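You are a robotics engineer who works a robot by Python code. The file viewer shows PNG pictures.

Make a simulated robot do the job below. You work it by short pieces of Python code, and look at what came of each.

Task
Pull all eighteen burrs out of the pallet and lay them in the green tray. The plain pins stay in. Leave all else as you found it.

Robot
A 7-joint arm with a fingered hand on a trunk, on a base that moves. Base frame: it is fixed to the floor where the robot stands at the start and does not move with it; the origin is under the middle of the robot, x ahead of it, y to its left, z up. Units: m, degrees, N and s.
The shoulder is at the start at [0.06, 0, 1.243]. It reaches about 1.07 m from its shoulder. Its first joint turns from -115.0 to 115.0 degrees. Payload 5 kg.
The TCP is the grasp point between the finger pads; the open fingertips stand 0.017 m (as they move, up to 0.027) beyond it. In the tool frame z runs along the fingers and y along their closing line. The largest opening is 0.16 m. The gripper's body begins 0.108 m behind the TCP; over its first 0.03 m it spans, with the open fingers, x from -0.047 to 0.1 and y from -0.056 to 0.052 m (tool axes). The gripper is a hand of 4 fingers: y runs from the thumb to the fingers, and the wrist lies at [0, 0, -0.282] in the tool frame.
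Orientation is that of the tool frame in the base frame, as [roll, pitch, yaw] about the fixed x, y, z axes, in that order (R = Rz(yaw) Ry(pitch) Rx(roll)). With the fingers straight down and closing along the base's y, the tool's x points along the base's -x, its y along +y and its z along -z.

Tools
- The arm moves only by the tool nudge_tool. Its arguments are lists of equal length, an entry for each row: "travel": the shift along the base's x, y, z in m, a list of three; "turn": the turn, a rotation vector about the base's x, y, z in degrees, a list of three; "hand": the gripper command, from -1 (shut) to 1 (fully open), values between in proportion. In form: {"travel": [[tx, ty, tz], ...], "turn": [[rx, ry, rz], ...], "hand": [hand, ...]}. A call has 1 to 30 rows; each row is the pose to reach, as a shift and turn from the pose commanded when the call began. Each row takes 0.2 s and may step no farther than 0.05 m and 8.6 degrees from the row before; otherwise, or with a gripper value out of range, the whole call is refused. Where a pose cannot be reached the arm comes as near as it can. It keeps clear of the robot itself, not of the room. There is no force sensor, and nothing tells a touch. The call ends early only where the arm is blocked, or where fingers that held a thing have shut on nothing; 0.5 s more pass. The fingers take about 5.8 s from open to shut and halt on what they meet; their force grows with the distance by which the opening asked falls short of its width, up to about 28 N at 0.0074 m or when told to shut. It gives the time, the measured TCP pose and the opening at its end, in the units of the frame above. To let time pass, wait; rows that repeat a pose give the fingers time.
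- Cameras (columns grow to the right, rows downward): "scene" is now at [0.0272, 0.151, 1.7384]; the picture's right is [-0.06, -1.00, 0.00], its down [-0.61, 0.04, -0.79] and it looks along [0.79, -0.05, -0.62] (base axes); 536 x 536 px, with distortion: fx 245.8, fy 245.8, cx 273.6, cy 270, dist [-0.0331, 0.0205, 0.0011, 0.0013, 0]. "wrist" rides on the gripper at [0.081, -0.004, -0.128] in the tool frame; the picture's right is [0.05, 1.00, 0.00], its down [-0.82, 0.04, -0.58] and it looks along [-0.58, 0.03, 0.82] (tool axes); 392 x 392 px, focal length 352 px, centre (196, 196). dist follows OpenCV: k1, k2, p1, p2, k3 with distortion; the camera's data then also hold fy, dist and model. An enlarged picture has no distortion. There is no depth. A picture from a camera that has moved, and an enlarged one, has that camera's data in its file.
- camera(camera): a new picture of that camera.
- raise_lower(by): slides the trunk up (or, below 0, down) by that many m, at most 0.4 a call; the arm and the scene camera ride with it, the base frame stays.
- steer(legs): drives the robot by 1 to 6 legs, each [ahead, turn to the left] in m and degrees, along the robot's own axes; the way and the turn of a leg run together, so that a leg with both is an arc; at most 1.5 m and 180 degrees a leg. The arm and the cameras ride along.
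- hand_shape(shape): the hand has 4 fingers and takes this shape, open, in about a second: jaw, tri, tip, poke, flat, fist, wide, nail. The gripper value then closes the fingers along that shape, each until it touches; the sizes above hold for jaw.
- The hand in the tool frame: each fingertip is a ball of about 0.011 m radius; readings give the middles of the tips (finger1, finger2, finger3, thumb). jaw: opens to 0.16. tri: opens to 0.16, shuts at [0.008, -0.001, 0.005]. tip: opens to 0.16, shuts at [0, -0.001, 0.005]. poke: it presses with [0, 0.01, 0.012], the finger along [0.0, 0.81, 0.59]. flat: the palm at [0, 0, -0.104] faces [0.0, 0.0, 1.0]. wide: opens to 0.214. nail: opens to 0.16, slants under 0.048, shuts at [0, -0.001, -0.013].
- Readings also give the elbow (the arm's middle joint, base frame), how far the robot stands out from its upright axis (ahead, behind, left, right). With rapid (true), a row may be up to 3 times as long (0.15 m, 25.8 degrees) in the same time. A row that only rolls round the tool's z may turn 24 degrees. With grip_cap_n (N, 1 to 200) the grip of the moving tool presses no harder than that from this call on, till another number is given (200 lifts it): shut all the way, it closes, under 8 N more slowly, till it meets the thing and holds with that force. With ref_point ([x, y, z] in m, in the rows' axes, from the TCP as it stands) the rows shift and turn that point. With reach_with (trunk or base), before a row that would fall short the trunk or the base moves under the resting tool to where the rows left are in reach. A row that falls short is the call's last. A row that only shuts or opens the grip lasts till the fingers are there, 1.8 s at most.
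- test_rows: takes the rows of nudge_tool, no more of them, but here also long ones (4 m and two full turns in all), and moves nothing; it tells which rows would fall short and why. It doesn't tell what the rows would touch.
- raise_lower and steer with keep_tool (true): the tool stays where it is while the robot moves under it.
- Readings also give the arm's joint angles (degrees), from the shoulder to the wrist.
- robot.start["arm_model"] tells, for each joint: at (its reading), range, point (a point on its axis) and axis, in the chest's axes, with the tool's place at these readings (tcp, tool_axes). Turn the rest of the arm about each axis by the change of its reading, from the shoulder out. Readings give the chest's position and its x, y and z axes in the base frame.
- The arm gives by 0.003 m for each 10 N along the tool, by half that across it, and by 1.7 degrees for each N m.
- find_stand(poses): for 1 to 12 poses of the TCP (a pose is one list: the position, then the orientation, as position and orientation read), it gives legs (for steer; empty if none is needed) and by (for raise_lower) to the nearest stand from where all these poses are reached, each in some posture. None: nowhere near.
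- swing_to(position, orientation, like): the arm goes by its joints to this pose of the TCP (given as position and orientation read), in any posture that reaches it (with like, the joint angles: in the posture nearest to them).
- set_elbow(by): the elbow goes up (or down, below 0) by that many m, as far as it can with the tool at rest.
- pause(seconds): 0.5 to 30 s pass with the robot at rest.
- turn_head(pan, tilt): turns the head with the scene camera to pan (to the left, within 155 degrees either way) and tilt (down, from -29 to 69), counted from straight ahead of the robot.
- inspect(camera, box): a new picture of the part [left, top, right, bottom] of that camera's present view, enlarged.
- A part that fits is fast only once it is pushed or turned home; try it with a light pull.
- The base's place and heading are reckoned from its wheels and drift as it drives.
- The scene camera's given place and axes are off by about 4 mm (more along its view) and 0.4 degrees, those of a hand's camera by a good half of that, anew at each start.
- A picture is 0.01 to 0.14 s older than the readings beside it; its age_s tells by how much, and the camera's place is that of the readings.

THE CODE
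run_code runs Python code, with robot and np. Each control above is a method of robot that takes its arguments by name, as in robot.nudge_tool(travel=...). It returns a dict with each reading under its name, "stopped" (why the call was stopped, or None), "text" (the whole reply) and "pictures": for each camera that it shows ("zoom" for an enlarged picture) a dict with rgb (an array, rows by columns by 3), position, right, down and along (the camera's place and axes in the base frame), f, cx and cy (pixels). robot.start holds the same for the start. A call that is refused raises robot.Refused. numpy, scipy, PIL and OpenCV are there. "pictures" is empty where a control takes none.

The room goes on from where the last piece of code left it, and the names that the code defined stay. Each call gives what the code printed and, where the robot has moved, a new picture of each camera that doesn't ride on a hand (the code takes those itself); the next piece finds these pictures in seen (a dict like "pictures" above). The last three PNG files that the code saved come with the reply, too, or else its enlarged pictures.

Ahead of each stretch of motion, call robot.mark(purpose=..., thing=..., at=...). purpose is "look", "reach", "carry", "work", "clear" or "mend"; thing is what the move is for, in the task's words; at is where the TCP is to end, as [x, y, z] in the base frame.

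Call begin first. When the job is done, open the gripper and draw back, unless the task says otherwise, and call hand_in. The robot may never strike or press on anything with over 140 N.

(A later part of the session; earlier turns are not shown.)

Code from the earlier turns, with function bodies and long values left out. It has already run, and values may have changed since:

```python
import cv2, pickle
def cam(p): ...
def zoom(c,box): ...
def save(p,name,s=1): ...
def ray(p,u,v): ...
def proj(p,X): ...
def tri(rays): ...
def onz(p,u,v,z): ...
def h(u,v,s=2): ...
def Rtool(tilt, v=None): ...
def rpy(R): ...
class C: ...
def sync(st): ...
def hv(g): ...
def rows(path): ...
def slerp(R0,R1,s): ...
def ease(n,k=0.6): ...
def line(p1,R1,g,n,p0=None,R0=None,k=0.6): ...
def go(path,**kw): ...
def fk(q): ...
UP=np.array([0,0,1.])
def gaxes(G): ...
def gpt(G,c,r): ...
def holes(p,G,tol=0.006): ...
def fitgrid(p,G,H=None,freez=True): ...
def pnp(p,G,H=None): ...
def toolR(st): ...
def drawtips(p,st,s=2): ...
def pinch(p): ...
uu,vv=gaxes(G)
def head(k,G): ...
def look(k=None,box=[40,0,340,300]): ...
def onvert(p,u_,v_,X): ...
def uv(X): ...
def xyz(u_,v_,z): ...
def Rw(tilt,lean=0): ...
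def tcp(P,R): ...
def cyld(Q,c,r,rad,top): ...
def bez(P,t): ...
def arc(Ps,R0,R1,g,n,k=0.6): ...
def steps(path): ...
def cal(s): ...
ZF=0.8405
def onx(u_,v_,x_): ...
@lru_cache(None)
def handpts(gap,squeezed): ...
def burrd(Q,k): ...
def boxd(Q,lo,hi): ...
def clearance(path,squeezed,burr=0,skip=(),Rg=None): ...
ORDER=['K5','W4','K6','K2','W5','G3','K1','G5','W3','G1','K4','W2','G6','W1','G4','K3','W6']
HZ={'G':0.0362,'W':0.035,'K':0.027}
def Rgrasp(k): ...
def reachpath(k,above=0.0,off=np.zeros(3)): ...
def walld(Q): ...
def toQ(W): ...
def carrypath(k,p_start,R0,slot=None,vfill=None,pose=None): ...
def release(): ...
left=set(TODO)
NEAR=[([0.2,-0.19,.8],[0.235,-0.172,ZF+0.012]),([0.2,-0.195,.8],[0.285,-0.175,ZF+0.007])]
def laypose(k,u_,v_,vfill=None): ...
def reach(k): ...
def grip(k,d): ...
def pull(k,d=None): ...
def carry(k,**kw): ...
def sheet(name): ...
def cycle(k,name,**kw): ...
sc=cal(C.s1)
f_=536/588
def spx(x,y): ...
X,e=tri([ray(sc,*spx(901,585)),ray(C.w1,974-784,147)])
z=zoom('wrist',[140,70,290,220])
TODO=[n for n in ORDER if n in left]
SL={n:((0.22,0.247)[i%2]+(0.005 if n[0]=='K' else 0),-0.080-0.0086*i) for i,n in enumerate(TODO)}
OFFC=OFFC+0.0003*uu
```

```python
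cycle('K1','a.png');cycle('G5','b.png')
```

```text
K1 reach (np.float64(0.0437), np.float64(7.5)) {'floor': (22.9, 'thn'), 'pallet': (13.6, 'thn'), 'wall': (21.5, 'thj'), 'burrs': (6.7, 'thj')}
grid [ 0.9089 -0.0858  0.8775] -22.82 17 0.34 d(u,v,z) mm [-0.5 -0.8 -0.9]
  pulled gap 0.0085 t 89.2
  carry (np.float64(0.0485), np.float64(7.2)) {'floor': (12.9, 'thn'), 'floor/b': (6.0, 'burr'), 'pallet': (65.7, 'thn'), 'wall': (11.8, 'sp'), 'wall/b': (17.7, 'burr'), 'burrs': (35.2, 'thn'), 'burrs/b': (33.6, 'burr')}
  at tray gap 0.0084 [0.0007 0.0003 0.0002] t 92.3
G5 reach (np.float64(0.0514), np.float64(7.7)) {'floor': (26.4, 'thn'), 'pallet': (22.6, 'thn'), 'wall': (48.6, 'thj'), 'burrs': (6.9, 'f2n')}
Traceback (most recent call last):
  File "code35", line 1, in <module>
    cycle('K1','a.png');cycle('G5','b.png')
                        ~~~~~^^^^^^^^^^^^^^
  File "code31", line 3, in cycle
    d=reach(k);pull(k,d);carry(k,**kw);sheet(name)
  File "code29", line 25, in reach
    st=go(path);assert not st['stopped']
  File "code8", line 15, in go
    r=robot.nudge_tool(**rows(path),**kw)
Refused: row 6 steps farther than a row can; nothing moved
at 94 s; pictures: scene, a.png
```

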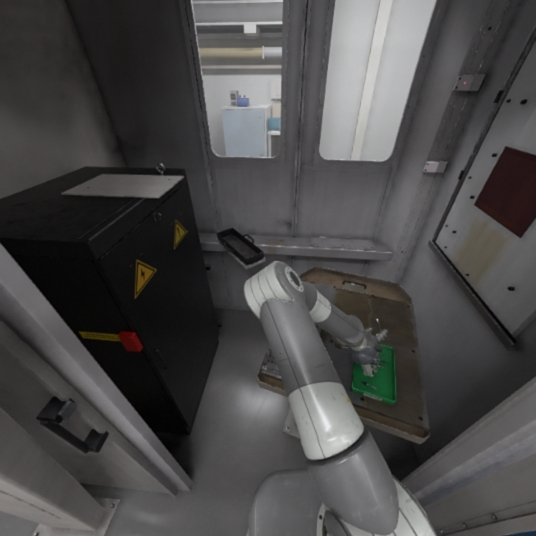

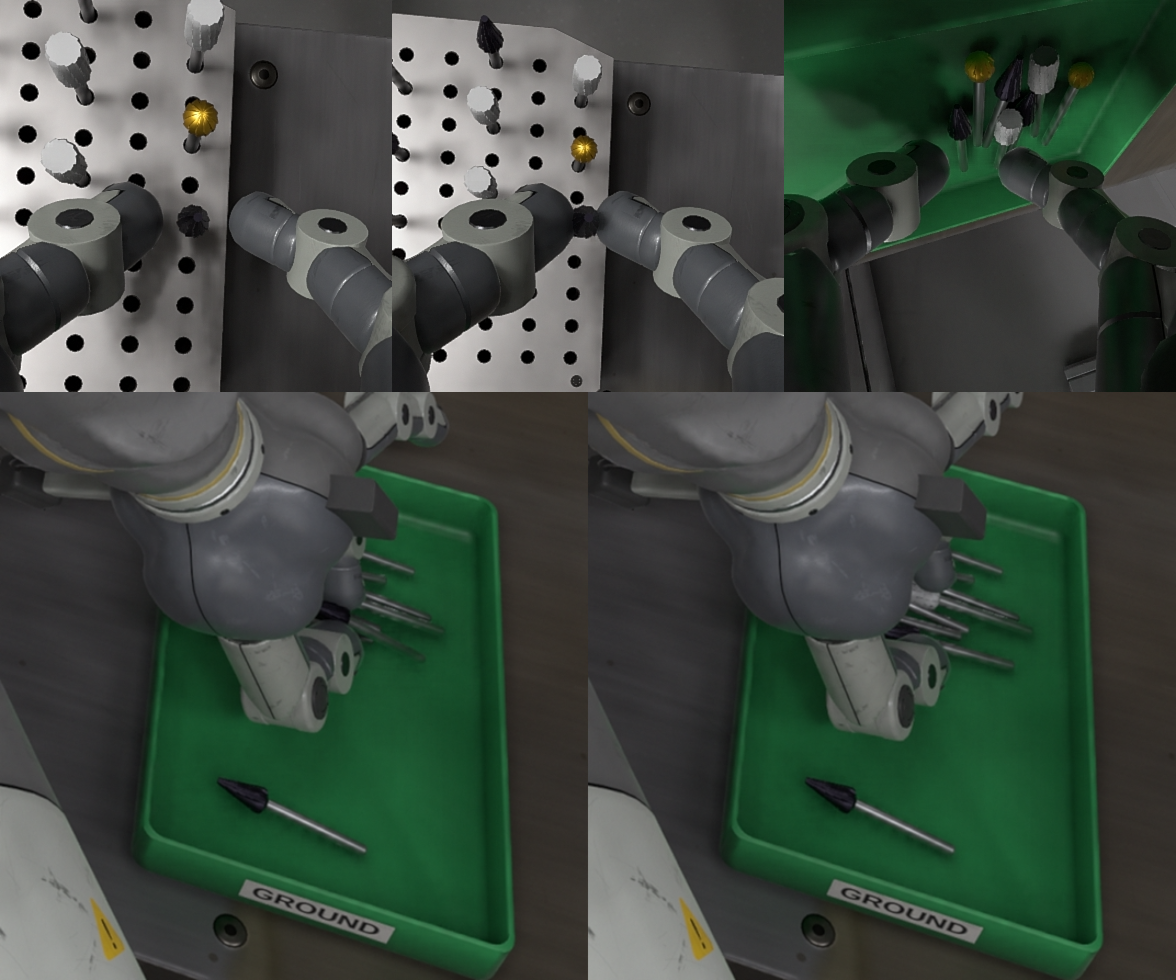

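```python
def arc(Ps,R0,R1,g,n,k=0.6):
    while True:
        out=[]
        for s_ in ease(n,k):
            R=slerp(R0,R1,s_);out.append((tcp(bez(Ps,s_),R),R,g))
        if max(np.linalg.norm(a[0]-b[0]) for a,b in zip(out,out[1:]))<0.045: return out
        n+=1
OFFC=OFFC-0.0003*uu-UP*0.0006
cycle('G5','a.png');cycle('W3','b.png')
```

```text
G5 reach (np.float64(0.0436), np.float64(6.5)) {'floor': (23.6, 'thn'), 'pallet': (22.0, 'thn'), 'wall': (47.2, 'thj'), 'burrs': (6.8, 'f2n')}
grid [ 0.909  -0.0861  0.8777] -22.93 39 0.35 d(u,v,z) mm [ 0.2  0.4 -0. ]
  pulled gap 0.0085 t 99.8
  carry (np.float64(0.0417), np.float64(7.7)) {'floor': (10.3, 'thn'), 'floor/b': (4.0, 'burr'), 'pallet': (44.2, 'body'), 'wall': (7.1, 'sp'), 'wall/b': (38.0, 'burr'), 'burrs': (40.2, 'f2n'), 'burrs/b': (34.1, 'burr')}
  at tray gap 0.0085 [ 0.0024  0.0007 -0.0013] t 103.1
W3 reach (np.float64(0.0421), np.float64(7.0)) {'floor': (21.0, 'thn'), 'pallet': (21.5, 'thn'), 'wall': (19.3, 'thj'), 'burrs': (7.1, 'f2n')}
grid [ 0.9082 -0.085   0.8777] -22.97 31 0.27 d(u,v,z) mm [-0.6  0.8  0.3]
  pulled gap 0.0069 t 110.7
  carry (np.float64(0.0425), np.float64(6.6)) {'floor': (10.8, 'thn'), 'floor/b': (5.0, 'burr'), 'pallet': (66.5, 'body'), 'wall': (7.6, 'spn'), 'wall/b': (12.4, 'burr'), 'burrs': (41.5, 'f2n'), 'burrs/b': (31.5, 'burr')}
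  at tray gap 0.0069 [ 0.0007  0.0015 -0.0029] t 114.2
at 116 s; pictures: scene, a.png, b.png
```

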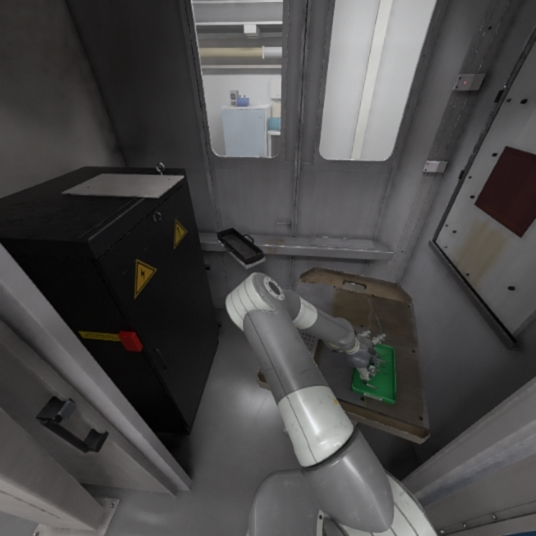

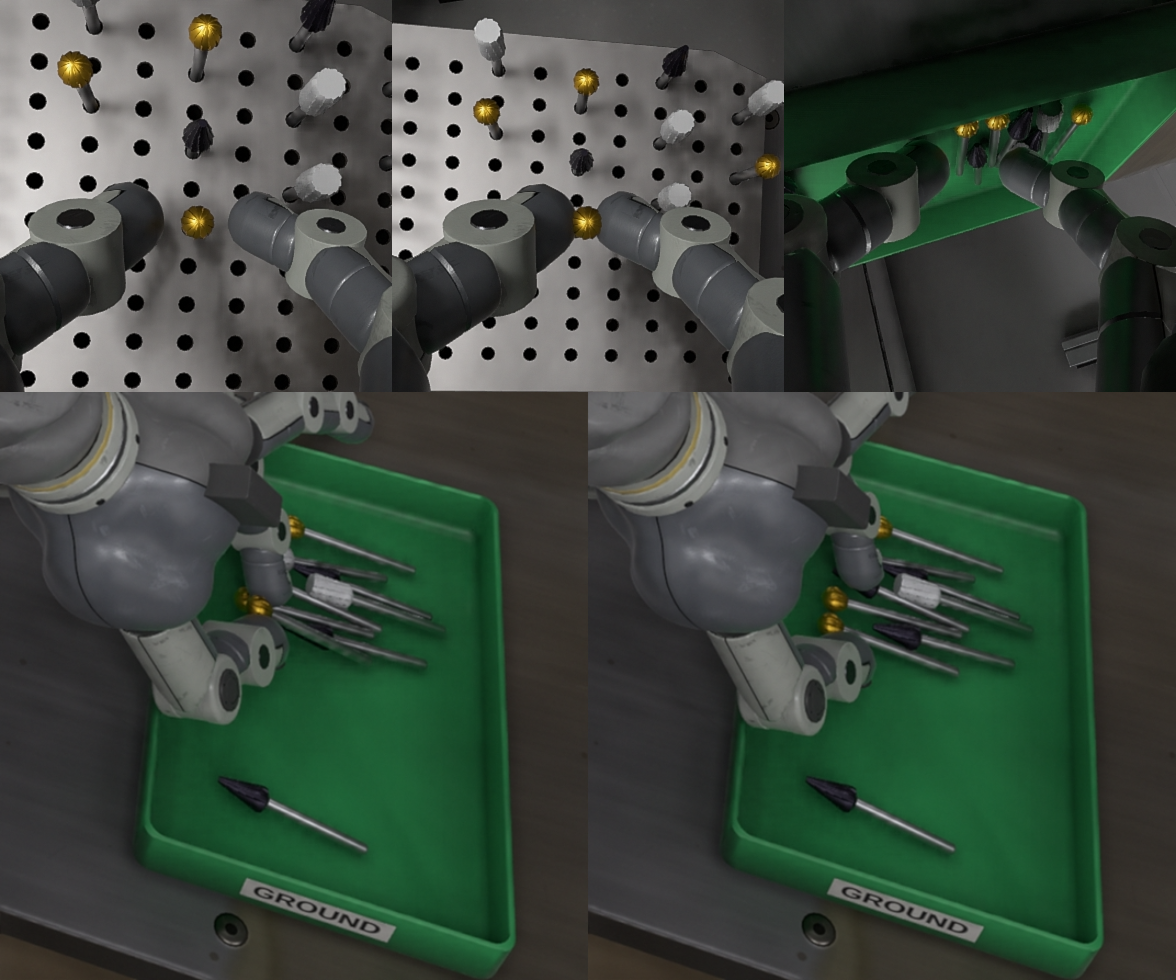

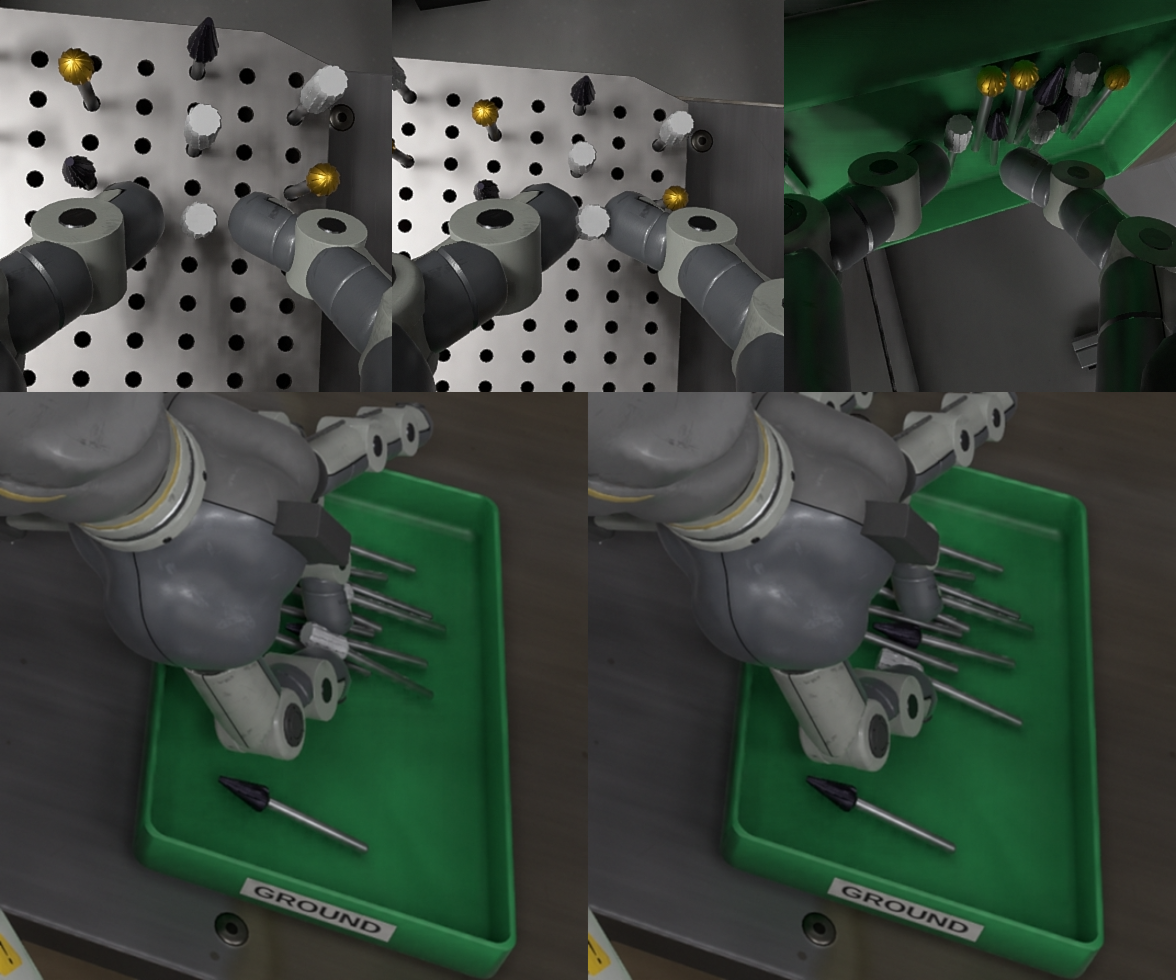

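```python
for n in left: SL[n]=(SL[n][0],SL[n][1]-0.002)
cycle('G1','a.png');cycle('K4','b.png')
```

```text
G1 reach (np.float64(0.0434), np.float64(6.1)) {'floor': (19.5, 'thn'), 'pallet': (22.0, 'thn'), 'wall': (36.7, 'thj'), 'burrs': (9.0, 'th')}
grid [ 0.9088 -0.0856  0.8781] -22.87 16 0.19 d(u,v,z) mm [-0.4 -0.1  0. ]
  pulled gap 0.0068 t 122.2
  carry (np.float64(0.0432), np.float64(7.0)) {'floor': (9.4, 'thn'), 'floor/b': (7.0, 'burr'), 'pallet': (34.8, 'body'), 'wall': (5.7, 'spj'), 'wall/b': (36.3, 'burr'), 'burrs': (40.0, 'body'), 'burrs/b': (31.6, 'burr')}
  at tray gap 0.0068 [-0.0007  0.0018 -0.0001] t 125.9
K4 reach (np.float64(0.0439), np.float64(7.4)) {'floor': (20.3, 'thn'), 'pallet': (11.2, 'thn'), 'wall': (18.1, 'thj'), 'burrs': (6.6, 'thj')}
grid [ 0.9093 -0.0862  0.8778] -22.94 26 0.28 d(u,v,z) mm [-0.8 -0.2  0.2]
  pulled gap 0.0077 t 133.5
  carry (np.float64(0.0447), np.float64(6.5)) {'floor': (8.9, 'thn'), 'floor/b': (3.0, 'burr'), 'pallet': (63.0, 'thn'), 'wall': (15.6, 'sp'), 'wall/b': (16.3, 'burr'), 'burrs': (32.7, 'f2n'), 'burrs/b': (31.7, 'burr')}
  at tray gap 0.0076 [-0.0006  0.0007 -0.0015] t 137.1
at 139 s; pictures: scene, a.png, b.png
```

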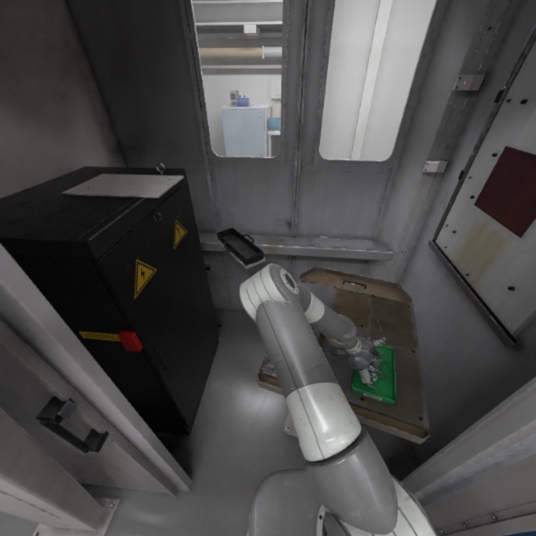

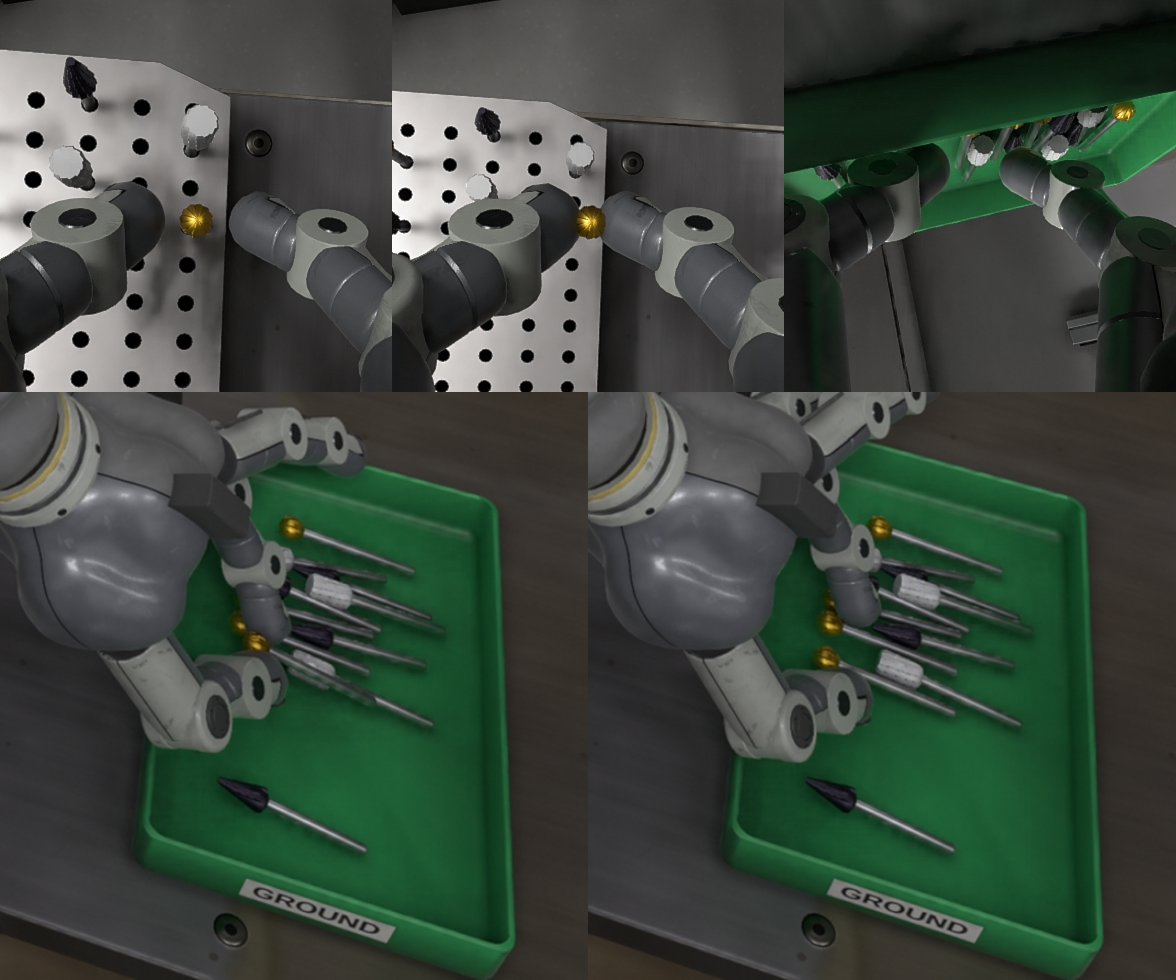

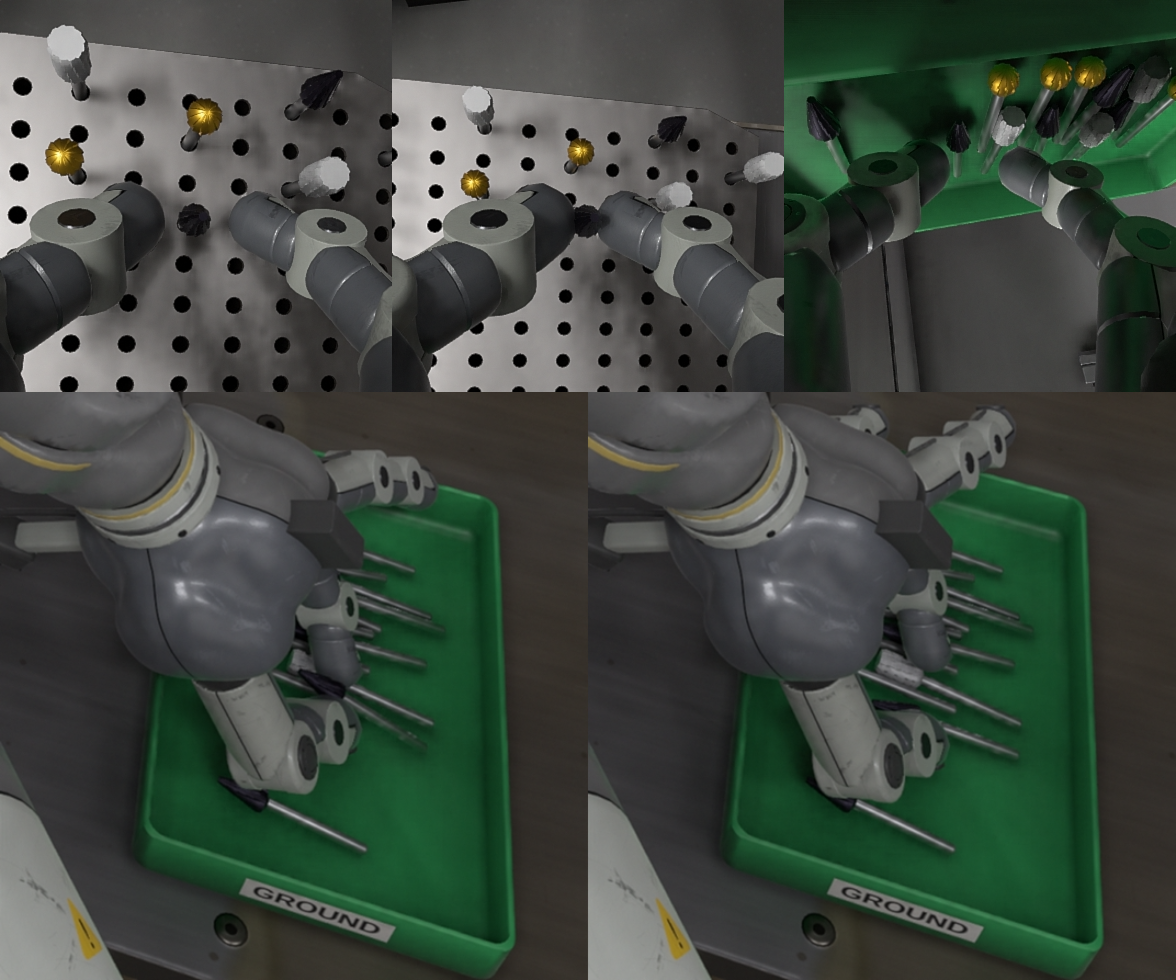

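```python
OFFC=OFFC-0.0004*uu
cycle('W2','a.png');cycle('G6','b.png')
```

```text
W2 reach (np.float64(0.0421), np.float64(5.6)) {'floor': (17.6, 'thn'), 'pallet': (21.5, 'thn'), 'wall': (20.9, 'spn'), 'burrs': (6.6, 'f2')}
grid [ 0.9084 -0.0861  0.8783] -22.91 18 0.24 d(u,v,z) mm [ 1.5 -0.1  0.4]
  pulled gap 0.0082 t 145.5
  carry (np.float64(0.044), np.float64(7.0)) {'floor': (9.0, 'thn'), 'floor/b': (7.0, 'burr'), 'pallet': (34.6, 'body'), 'wall': (5.3, 'spj'), 'wall/b': (37.8, 'burr'), 'burrs': (33.4, 'body'), 'burrs/b': (33.4, 'burr')}
  at tray gap 0.0082 [-0.0004  0.0001 -0.0017] t 149.1
G6 reach (np.float64(0.0424), np.float64(6.9)) {'floor': (18.9, 'thn'), 'pallet': (22.0, 'thn'), 'wall': (17.4, 'thj'), 'burrs': (7.0, 'f2n')}
grid [ 0.9083 -0.086   0.877 ] -23.03 27 0.35 d(u,v,z) mm [ 0.9 -0.2 -0.3]
  pulled gap 0.005 t 156.9
  carry (np.float64(0.0434), np.float64(6.5)) {'floor': (10.6, 'thn'), 'floor/b': (7.0, 'burr'), 'pallet': (56.8, 'body'), 'wall': (19.2, 'thj'), 'wall/b': (9.3, 'burr'), 'burrs': (41.1, 'f2n'), 'burrs/b': (30.7, 'burr')}
  at tray gap 0.0034 [0.0015 0.0008 0.0002] t 160.8
at 162 s; pictures: scene, a.png, b.png
```

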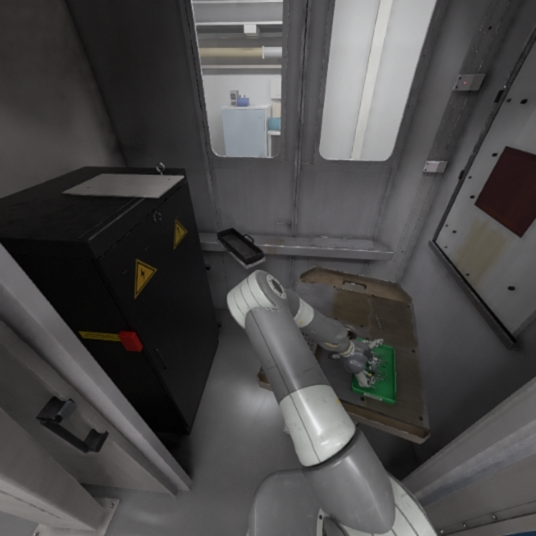

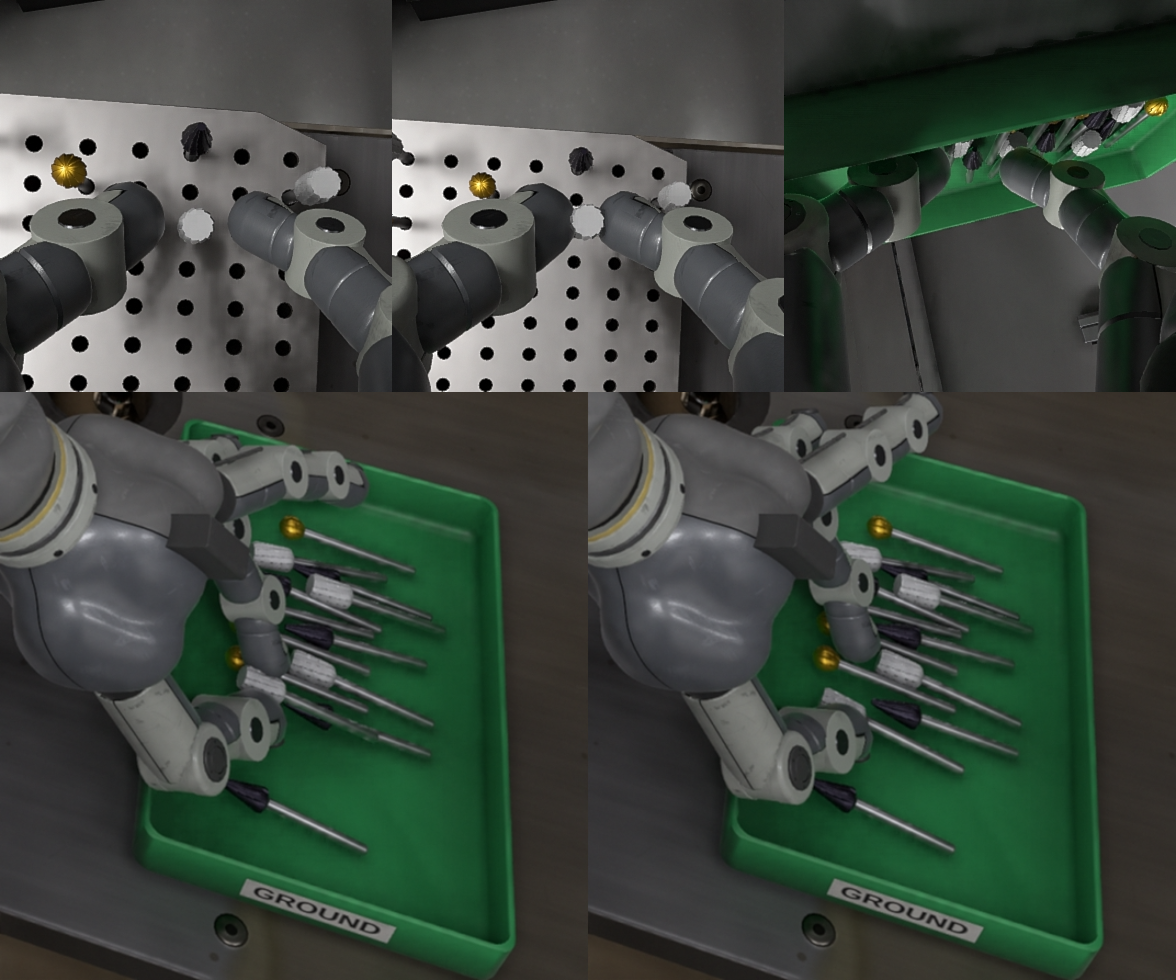

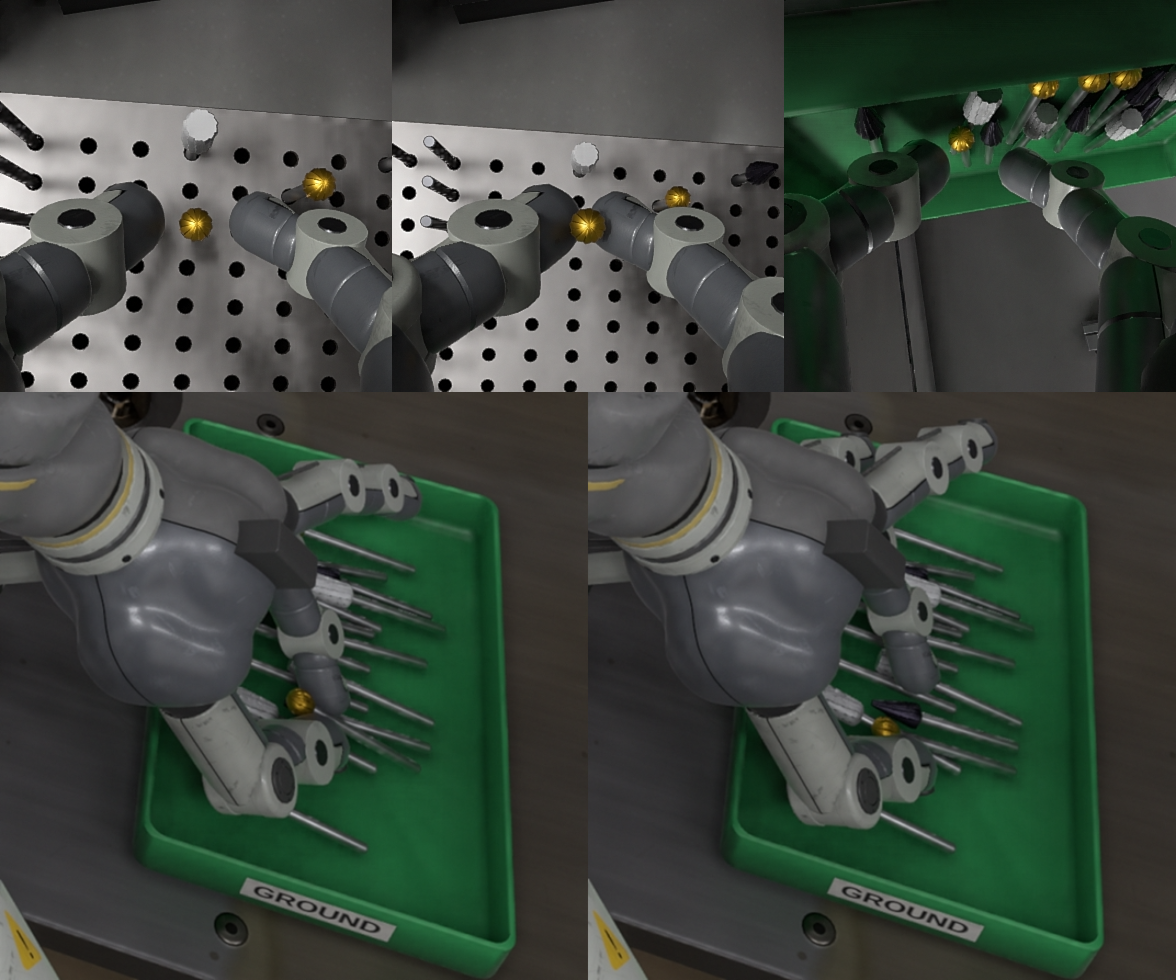

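```python
X,e=tri([ray(cal(C.s1),*spx(886,730)),ray(C.w1,962-784,139)]);print('G6 ball',uv(X).round(4),e);g6=uv(X)
NEAR.append(([g6[0]-0.006,g6[1]-0.006,.8],[g6[0]+0.006,g6[1]+0.006,g6[2]+0.006]))
for n,sl,vf in [('W1',(0.22,-0.153),None),('W1',(0.226,-0.153),None),('G4',(0.245,-0.164),None),('K3',(0.24,-0.018),-0.17),('K3',(0.255,-0.02),-0.17),('W6',(0.245,-0.2),-0.17),('W6',(0.245,-0.197),-0.17),('W6',(0.22,-0.02),-0.17),('K3',(0.222,-0.167),None)]:
    print(n,sl,laypose(n,*sl,vf))
```

```text
G6 ball [ 0.2405 -0.145   0.8529] [2.1114737922788973e-05, 2.111473792272354e-05]
W1 (0.22, -0.153) (30, 12, 0.8739)
W1 (0.226, -0.153) (35, 8, 0.8719)
G4 (0.245, -0.164) (35, 16, 0.8704)
K3 (0.24, -0.018) (20, 20, 0.8793)
K3 (0.255, -0.02) (20, 20, 0.8793)
W6 (0.245, -0.2) (20, 0, 0.885)
W6 (0.245, -0.197) (20, 0, 0.885)
W6 (0.22, -0.02) (25, 20, 0.88)
K3 (0.222, -0.167) (30, 8, 0.8721)
at 162 s; pictures: none, as the robot has not moved
```

```python
OFFC=OFFC+0.0006*uu
HZ['G']=0.0358
cycle('W1','a.png',slot=(0.226,-0.1555))
cycle('G4','b.png',slot=(0.219,-0.039),vfill=-0.16)
```

```text
W1 reach (np.float64(0.0431), np.float64(5.6)) {'floor': (18.6, 'thn'), 'pallet': (21.5, 'thn'), 'wall': (21.5, 'spn'), 'burrs': (11.7, 'th')}
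grid [ 0.9081 -0.0856  0.8767] -22.97 11 0.19 d(u,v,z) mm [ 0.1 -0.7  0.8]
  pulled gap 0.0073 t 169.3
  carry (np.float64(0.0439), np.float64(5.7)) {'floor': (15.2, 'spn'), 'floor/b': (7.0, 'burr'), 'pallet': (59.5, 'body'), 'wall': (5.8, 'spj'), 'wall/b': (33.4, 'burr'), 'burrs': (41.8, 'thn'), 'burrs/b': (40.1, 'burr')}
  at tray gap 0.0071 [-0.0002  0.0005 -0.0016] t 173.3
G4 reach (np.float64(0.0435), np.float64(6.0)) {'floor': (26.4, 'thn'), 'pallet': (22.3, 'thn'), 'wall': (21.8, 'spn'), 'burrs': (9.1, 'f2n')}
grid [ 0.9085 -0.0859  0.8773] -23.03 22 0.32 d(u,v,z) mm [ 0.4 -1.   0.5]
  pulled gap 0.0032 t 181.4
  carry (np.float64(0.0446), np.float64(6.5)) {'floor': (14.7, 'spn'), 'floor/b': (6.0, 'burr'), 'pallet': (54.2, 'body'), 'wall': (10.2, 'f2j'), 'wall/b': (37.1, 'burr'), 'burrs': (40.8, 'thn'), 'burrs/b': (39.5, 'burr')}
  at tray gap 0.0026 [ 0.0013 -0.0008  0.0001] t 185.1
Traceback (most recent call last):
  File "code40", line 4, in <module>
    cycle('G4','b.png',slot=(0.219,-0.039),vfill=-0.16)
    ~~~~~^^^^^^^^^^^^^^^^^^^^^^^^^^^^^^^^^^^^^^^^^^^^^^
  File "code31", line 3, in cycle
    d=reach(k);pull(k,d);carry(k,**kw);sheet(name)
                         ~~~~~^^^^^^^^
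  File "code30", line 20, in carry
    assert not st['stopped'] and st['finger_gap']>0.003
           ^^^^^^^^^^^^^^^^^^^^^^^^^^^^^^^^^^^^^^^^^^^^
AssertionError
at 185 s; pictures: scene, a.png
```

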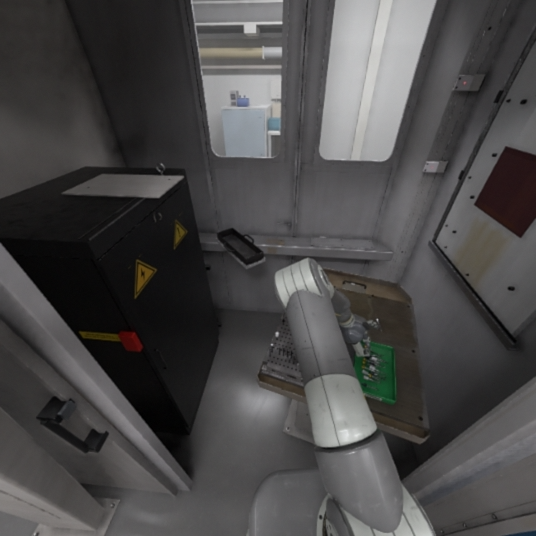

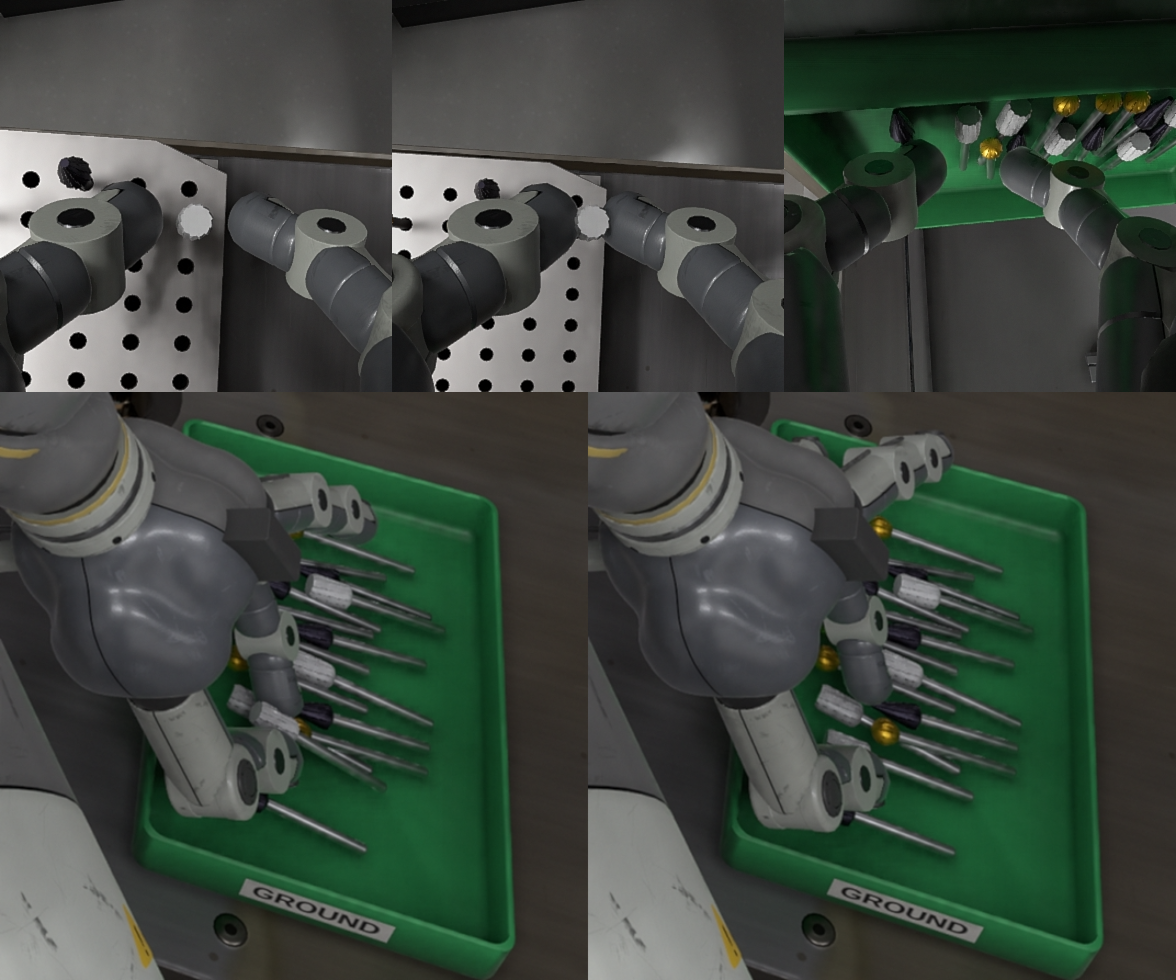

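```python
C.w1=robot.camera(camera='wrist')['pictures']['wrist'];C.s1=zoom('scene',[345,328,390,373]);sheet('a.png')
```

```text
at 185 s; pictures: a.png
```

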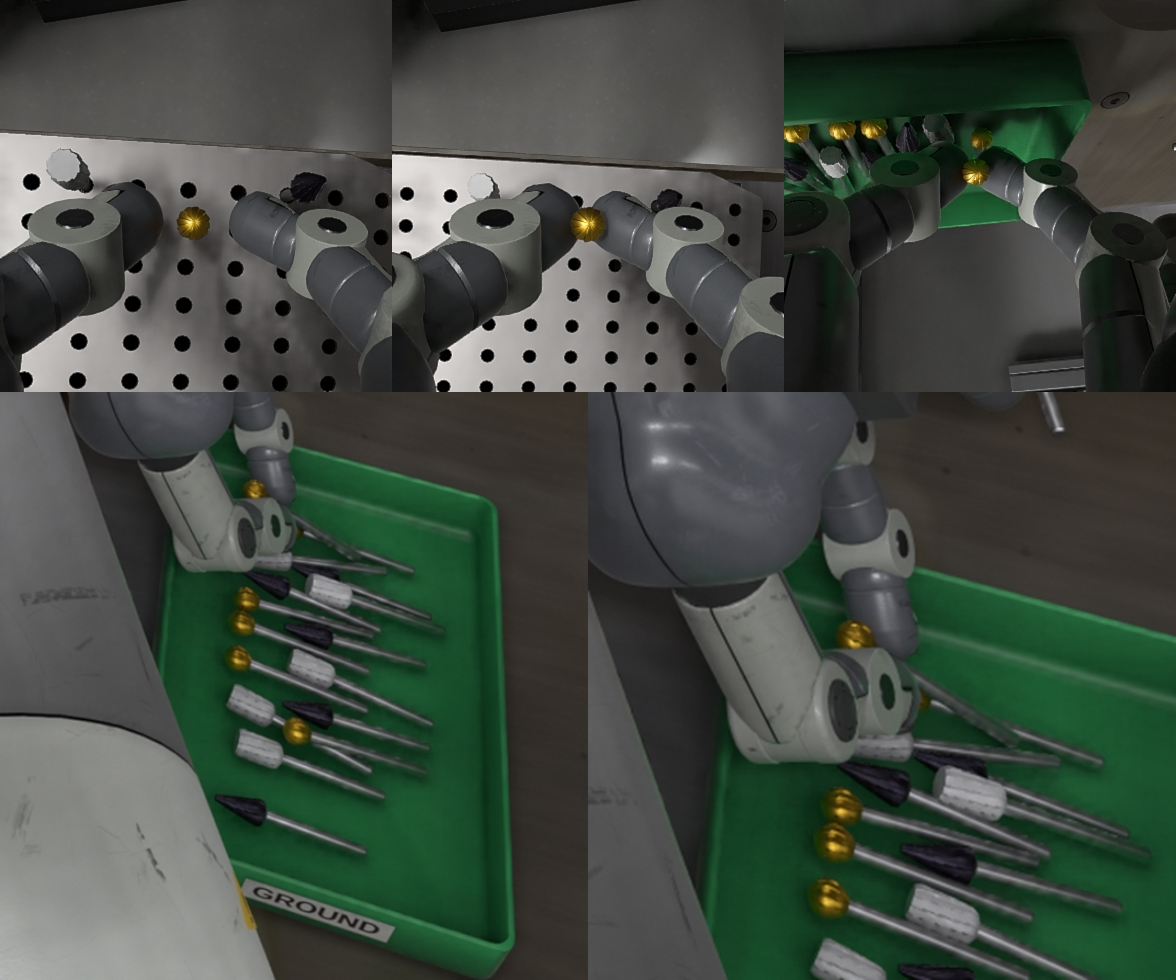

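```python
st=release();C.s1=zoom('scene',[335,335,405,405]);C.w1=robot.camera(camera='wrist')['pictures']['wrist'];sheet('a.png')
sc=cal(C.s0)
for n,b,z_ in [('K5 tip',(217,797),.847),('K5 base',(262,812),.846),('K5 end',(366,852),.843),('W1 head',(259,748),.846),('W1 end',(384,797),.843)]:
    print(n,uv(onz(sc,*spx(b[0]+588,b[1]),z_)).round(4))
NEAR[0]=([0.205,-0.195,.8],[0.235,-0.176,ZF+0.014])
for n,sl,vf in [('K3',(0.253,-0.169),None),('W6',(0.247,-0.169),None),('K3',(0.255,-0.017),-0.17),('W6',(0.247,-0.017),-0.17)]: print(n,sl,laypose(n,*sl,vf))
```

```text
K5 tip [ 0.2091 -0.1859  0.847 ]
K5 base [ 0.2287 -0.1856  0.846 ]
K5 end [ 0.2736 -0.1869  0.843 ]
W1 head [ 0.2257 -0.1551  0.846 ]
W1 end [ 0.2808 -0.1581  0.843 ]
K3 (0.253, -0.169) (30, 12, 0.8691)
W6 (0.247, -0.169) (40, 12, 0.8708)
K3 (0.255, -0.017) (20, 20, 0.8803)
W6 (0.247, -0.017) (25, 20, 0.88)
at 187 s; pictures: scene, a.png
```

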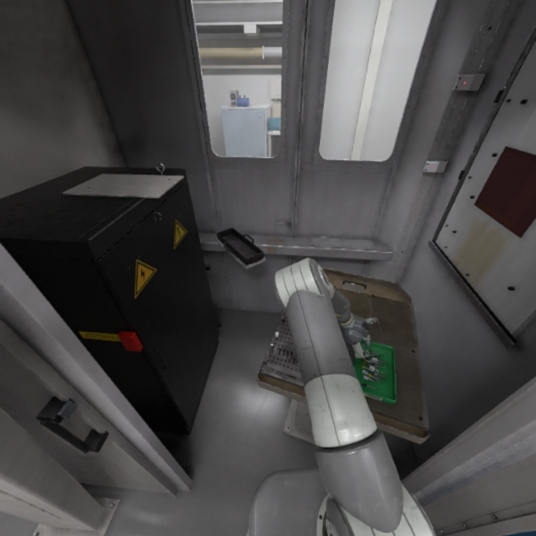

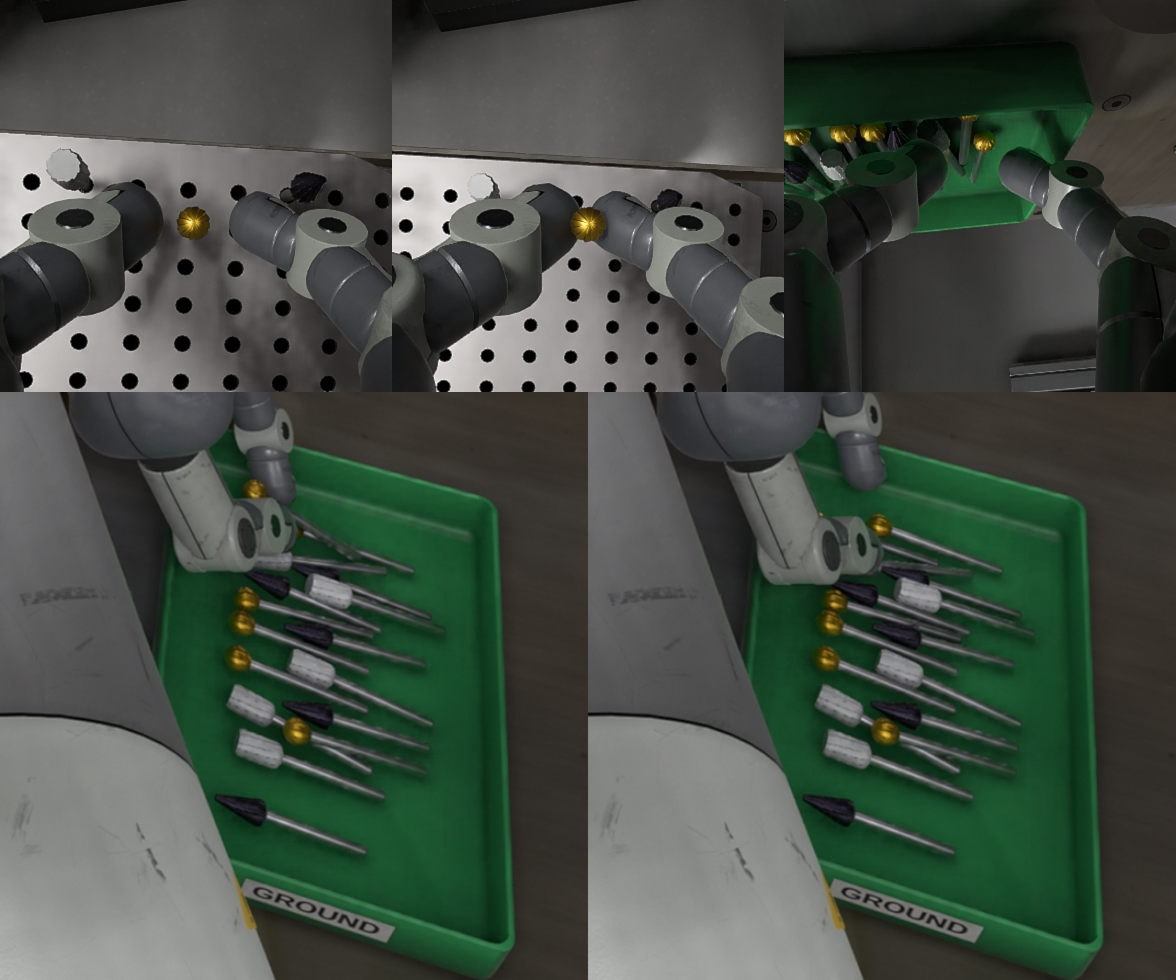

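```python
NEAR[0]=([0.205,-0.193,.8],[0.235,-0.178,ZF+0.016]);NEAR[1]=([0.23,-0.192,.8],[0.28,-0.181,ZF+0.011])
for n,sl in [('K3',(0.253,-0.166)),('W6',(0.223,-0.174)),('K3',(0.23,-0.168)),('W6',(0.247,-0.177))]: print(n,sl,laypose(n,*sl))
OFFC=OFFC-0.0006*vv+UP*0.0003
cycle('K3','a.png',slot=(0.253,-0.166))
```

```text
K3 (0.253, -0.166) (30, 8, 0.8711)
W6 (0.223, -0.174) (30, 8, 0.8749)
K3 (0.23, -0.168) (25, 4, 0.8751)
W6 (0.247, -0.177) (30, 8, 0.8739)
K3 reach (np.float64(0.0437), np.float64(6.0)) {'floor': (25.9, 'thn'), 'pallet': (13.3, 'thn'), 'wall': (9.8, 'f2n'), 'burrs': (26.7, 'th')}
grid [ 0.9089 -0.0855  0.8772] -22.93 11 0.13 d(u,v,z) mm [-0.3  0.8  0.6]
  pulled gap 0.0067 t 193.6
  carry (np.float64(0.0447), np.float64(5.0)) {'floor': (15.8, 'thn'), 'floor/b': (5.0, 'burr'), 'pallet': (63.6, 'thn'), 'wall': (17.6, 'thj'), 'wall/b': (16.7, 'burr'), 'burrs': (59.1, 'thj'), 'burrs/b': (75.5, 'burr')}
  at tray gap 0.0067 [ 0.0005 -0.0005 -0.0012] t 197.6
at 199 s; pictures: scene, a.png
```

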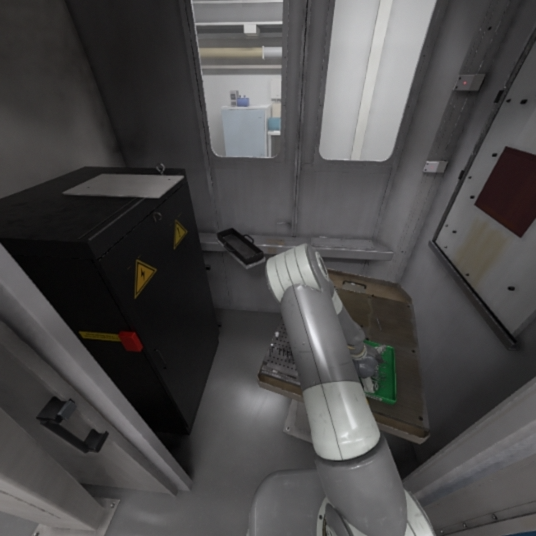

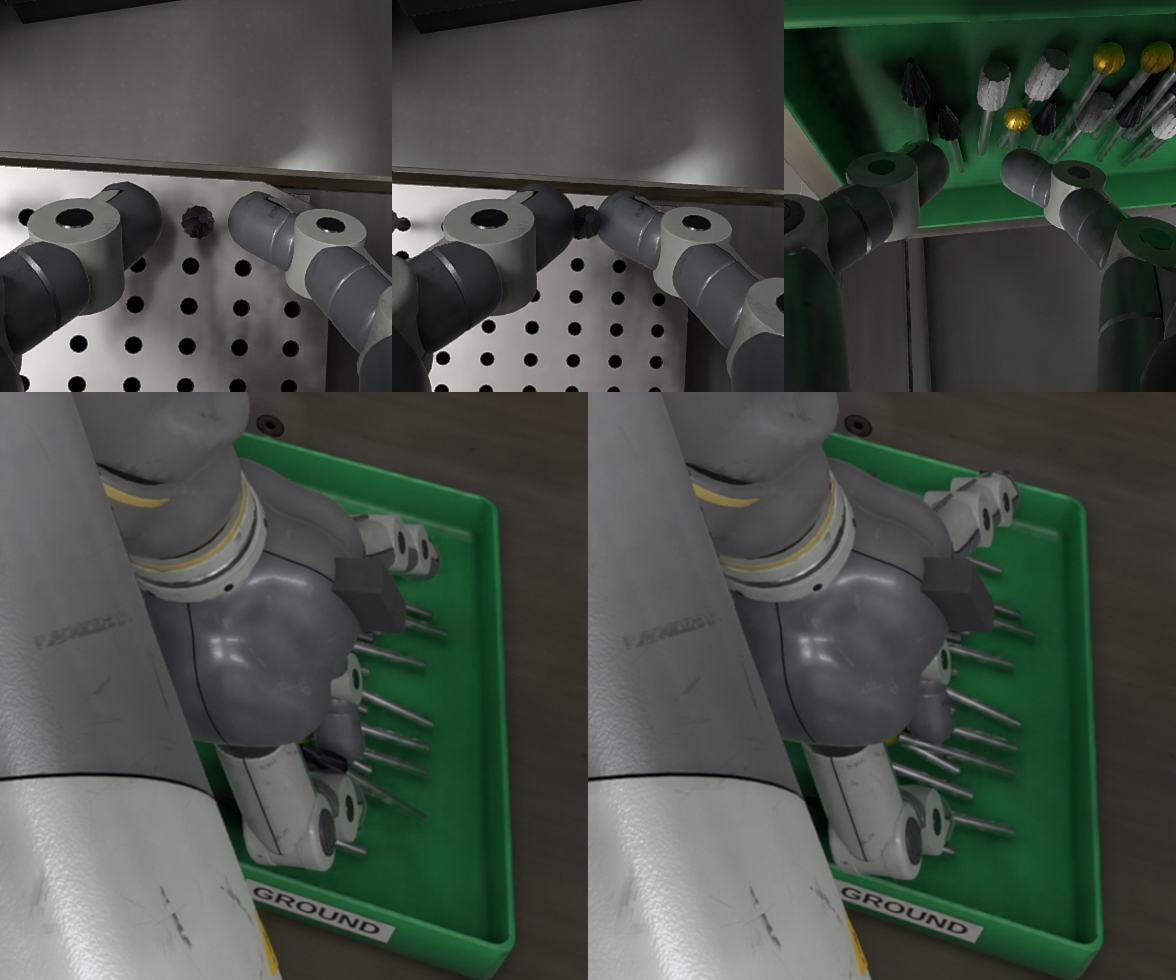

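```python
NEAR.append(([0.233,-0.181,.8],[0.257,-0.166,ZF+0.015]))
OFFC=OFFC+0.0003*vv
cycle('W6','a.png',slot=(0.221,-0.167))
```

```text
W6 reach (np.float64(0.045), np.float64(5.2)) {'floor': (25.0, 'thn'), 'pallet': (21.8, 'thn'), 'wall': (18.3, 'thj'), 'burrs': (10.0, 'th')}
grid [ 0.9081 -0.0855  0.8779] -22.98 18 0.16 d(u,v,z) mm [-0.1  0.3 -0. ]
  pulled gap 0.0078 t 205.7
  carry (np.float64(0.0442), np.float64(5.6)) {'floor': (20.6, 'thn'), 'floor/b': (6.0, 'burr'), 'pallet': (64.0, 'spn'), 'wall': (6.7, 'sp'), 'wall/b': (40.5, 'burr'), 'burrs': (48.4, 'thj'), 'burrs/b': (53.3, 'burr')}
  at tray gap 0.0078 [ 0.0012 -0.0008 -0.001 ] t 209.4
at 211 s; pictures: scene, a.png
```

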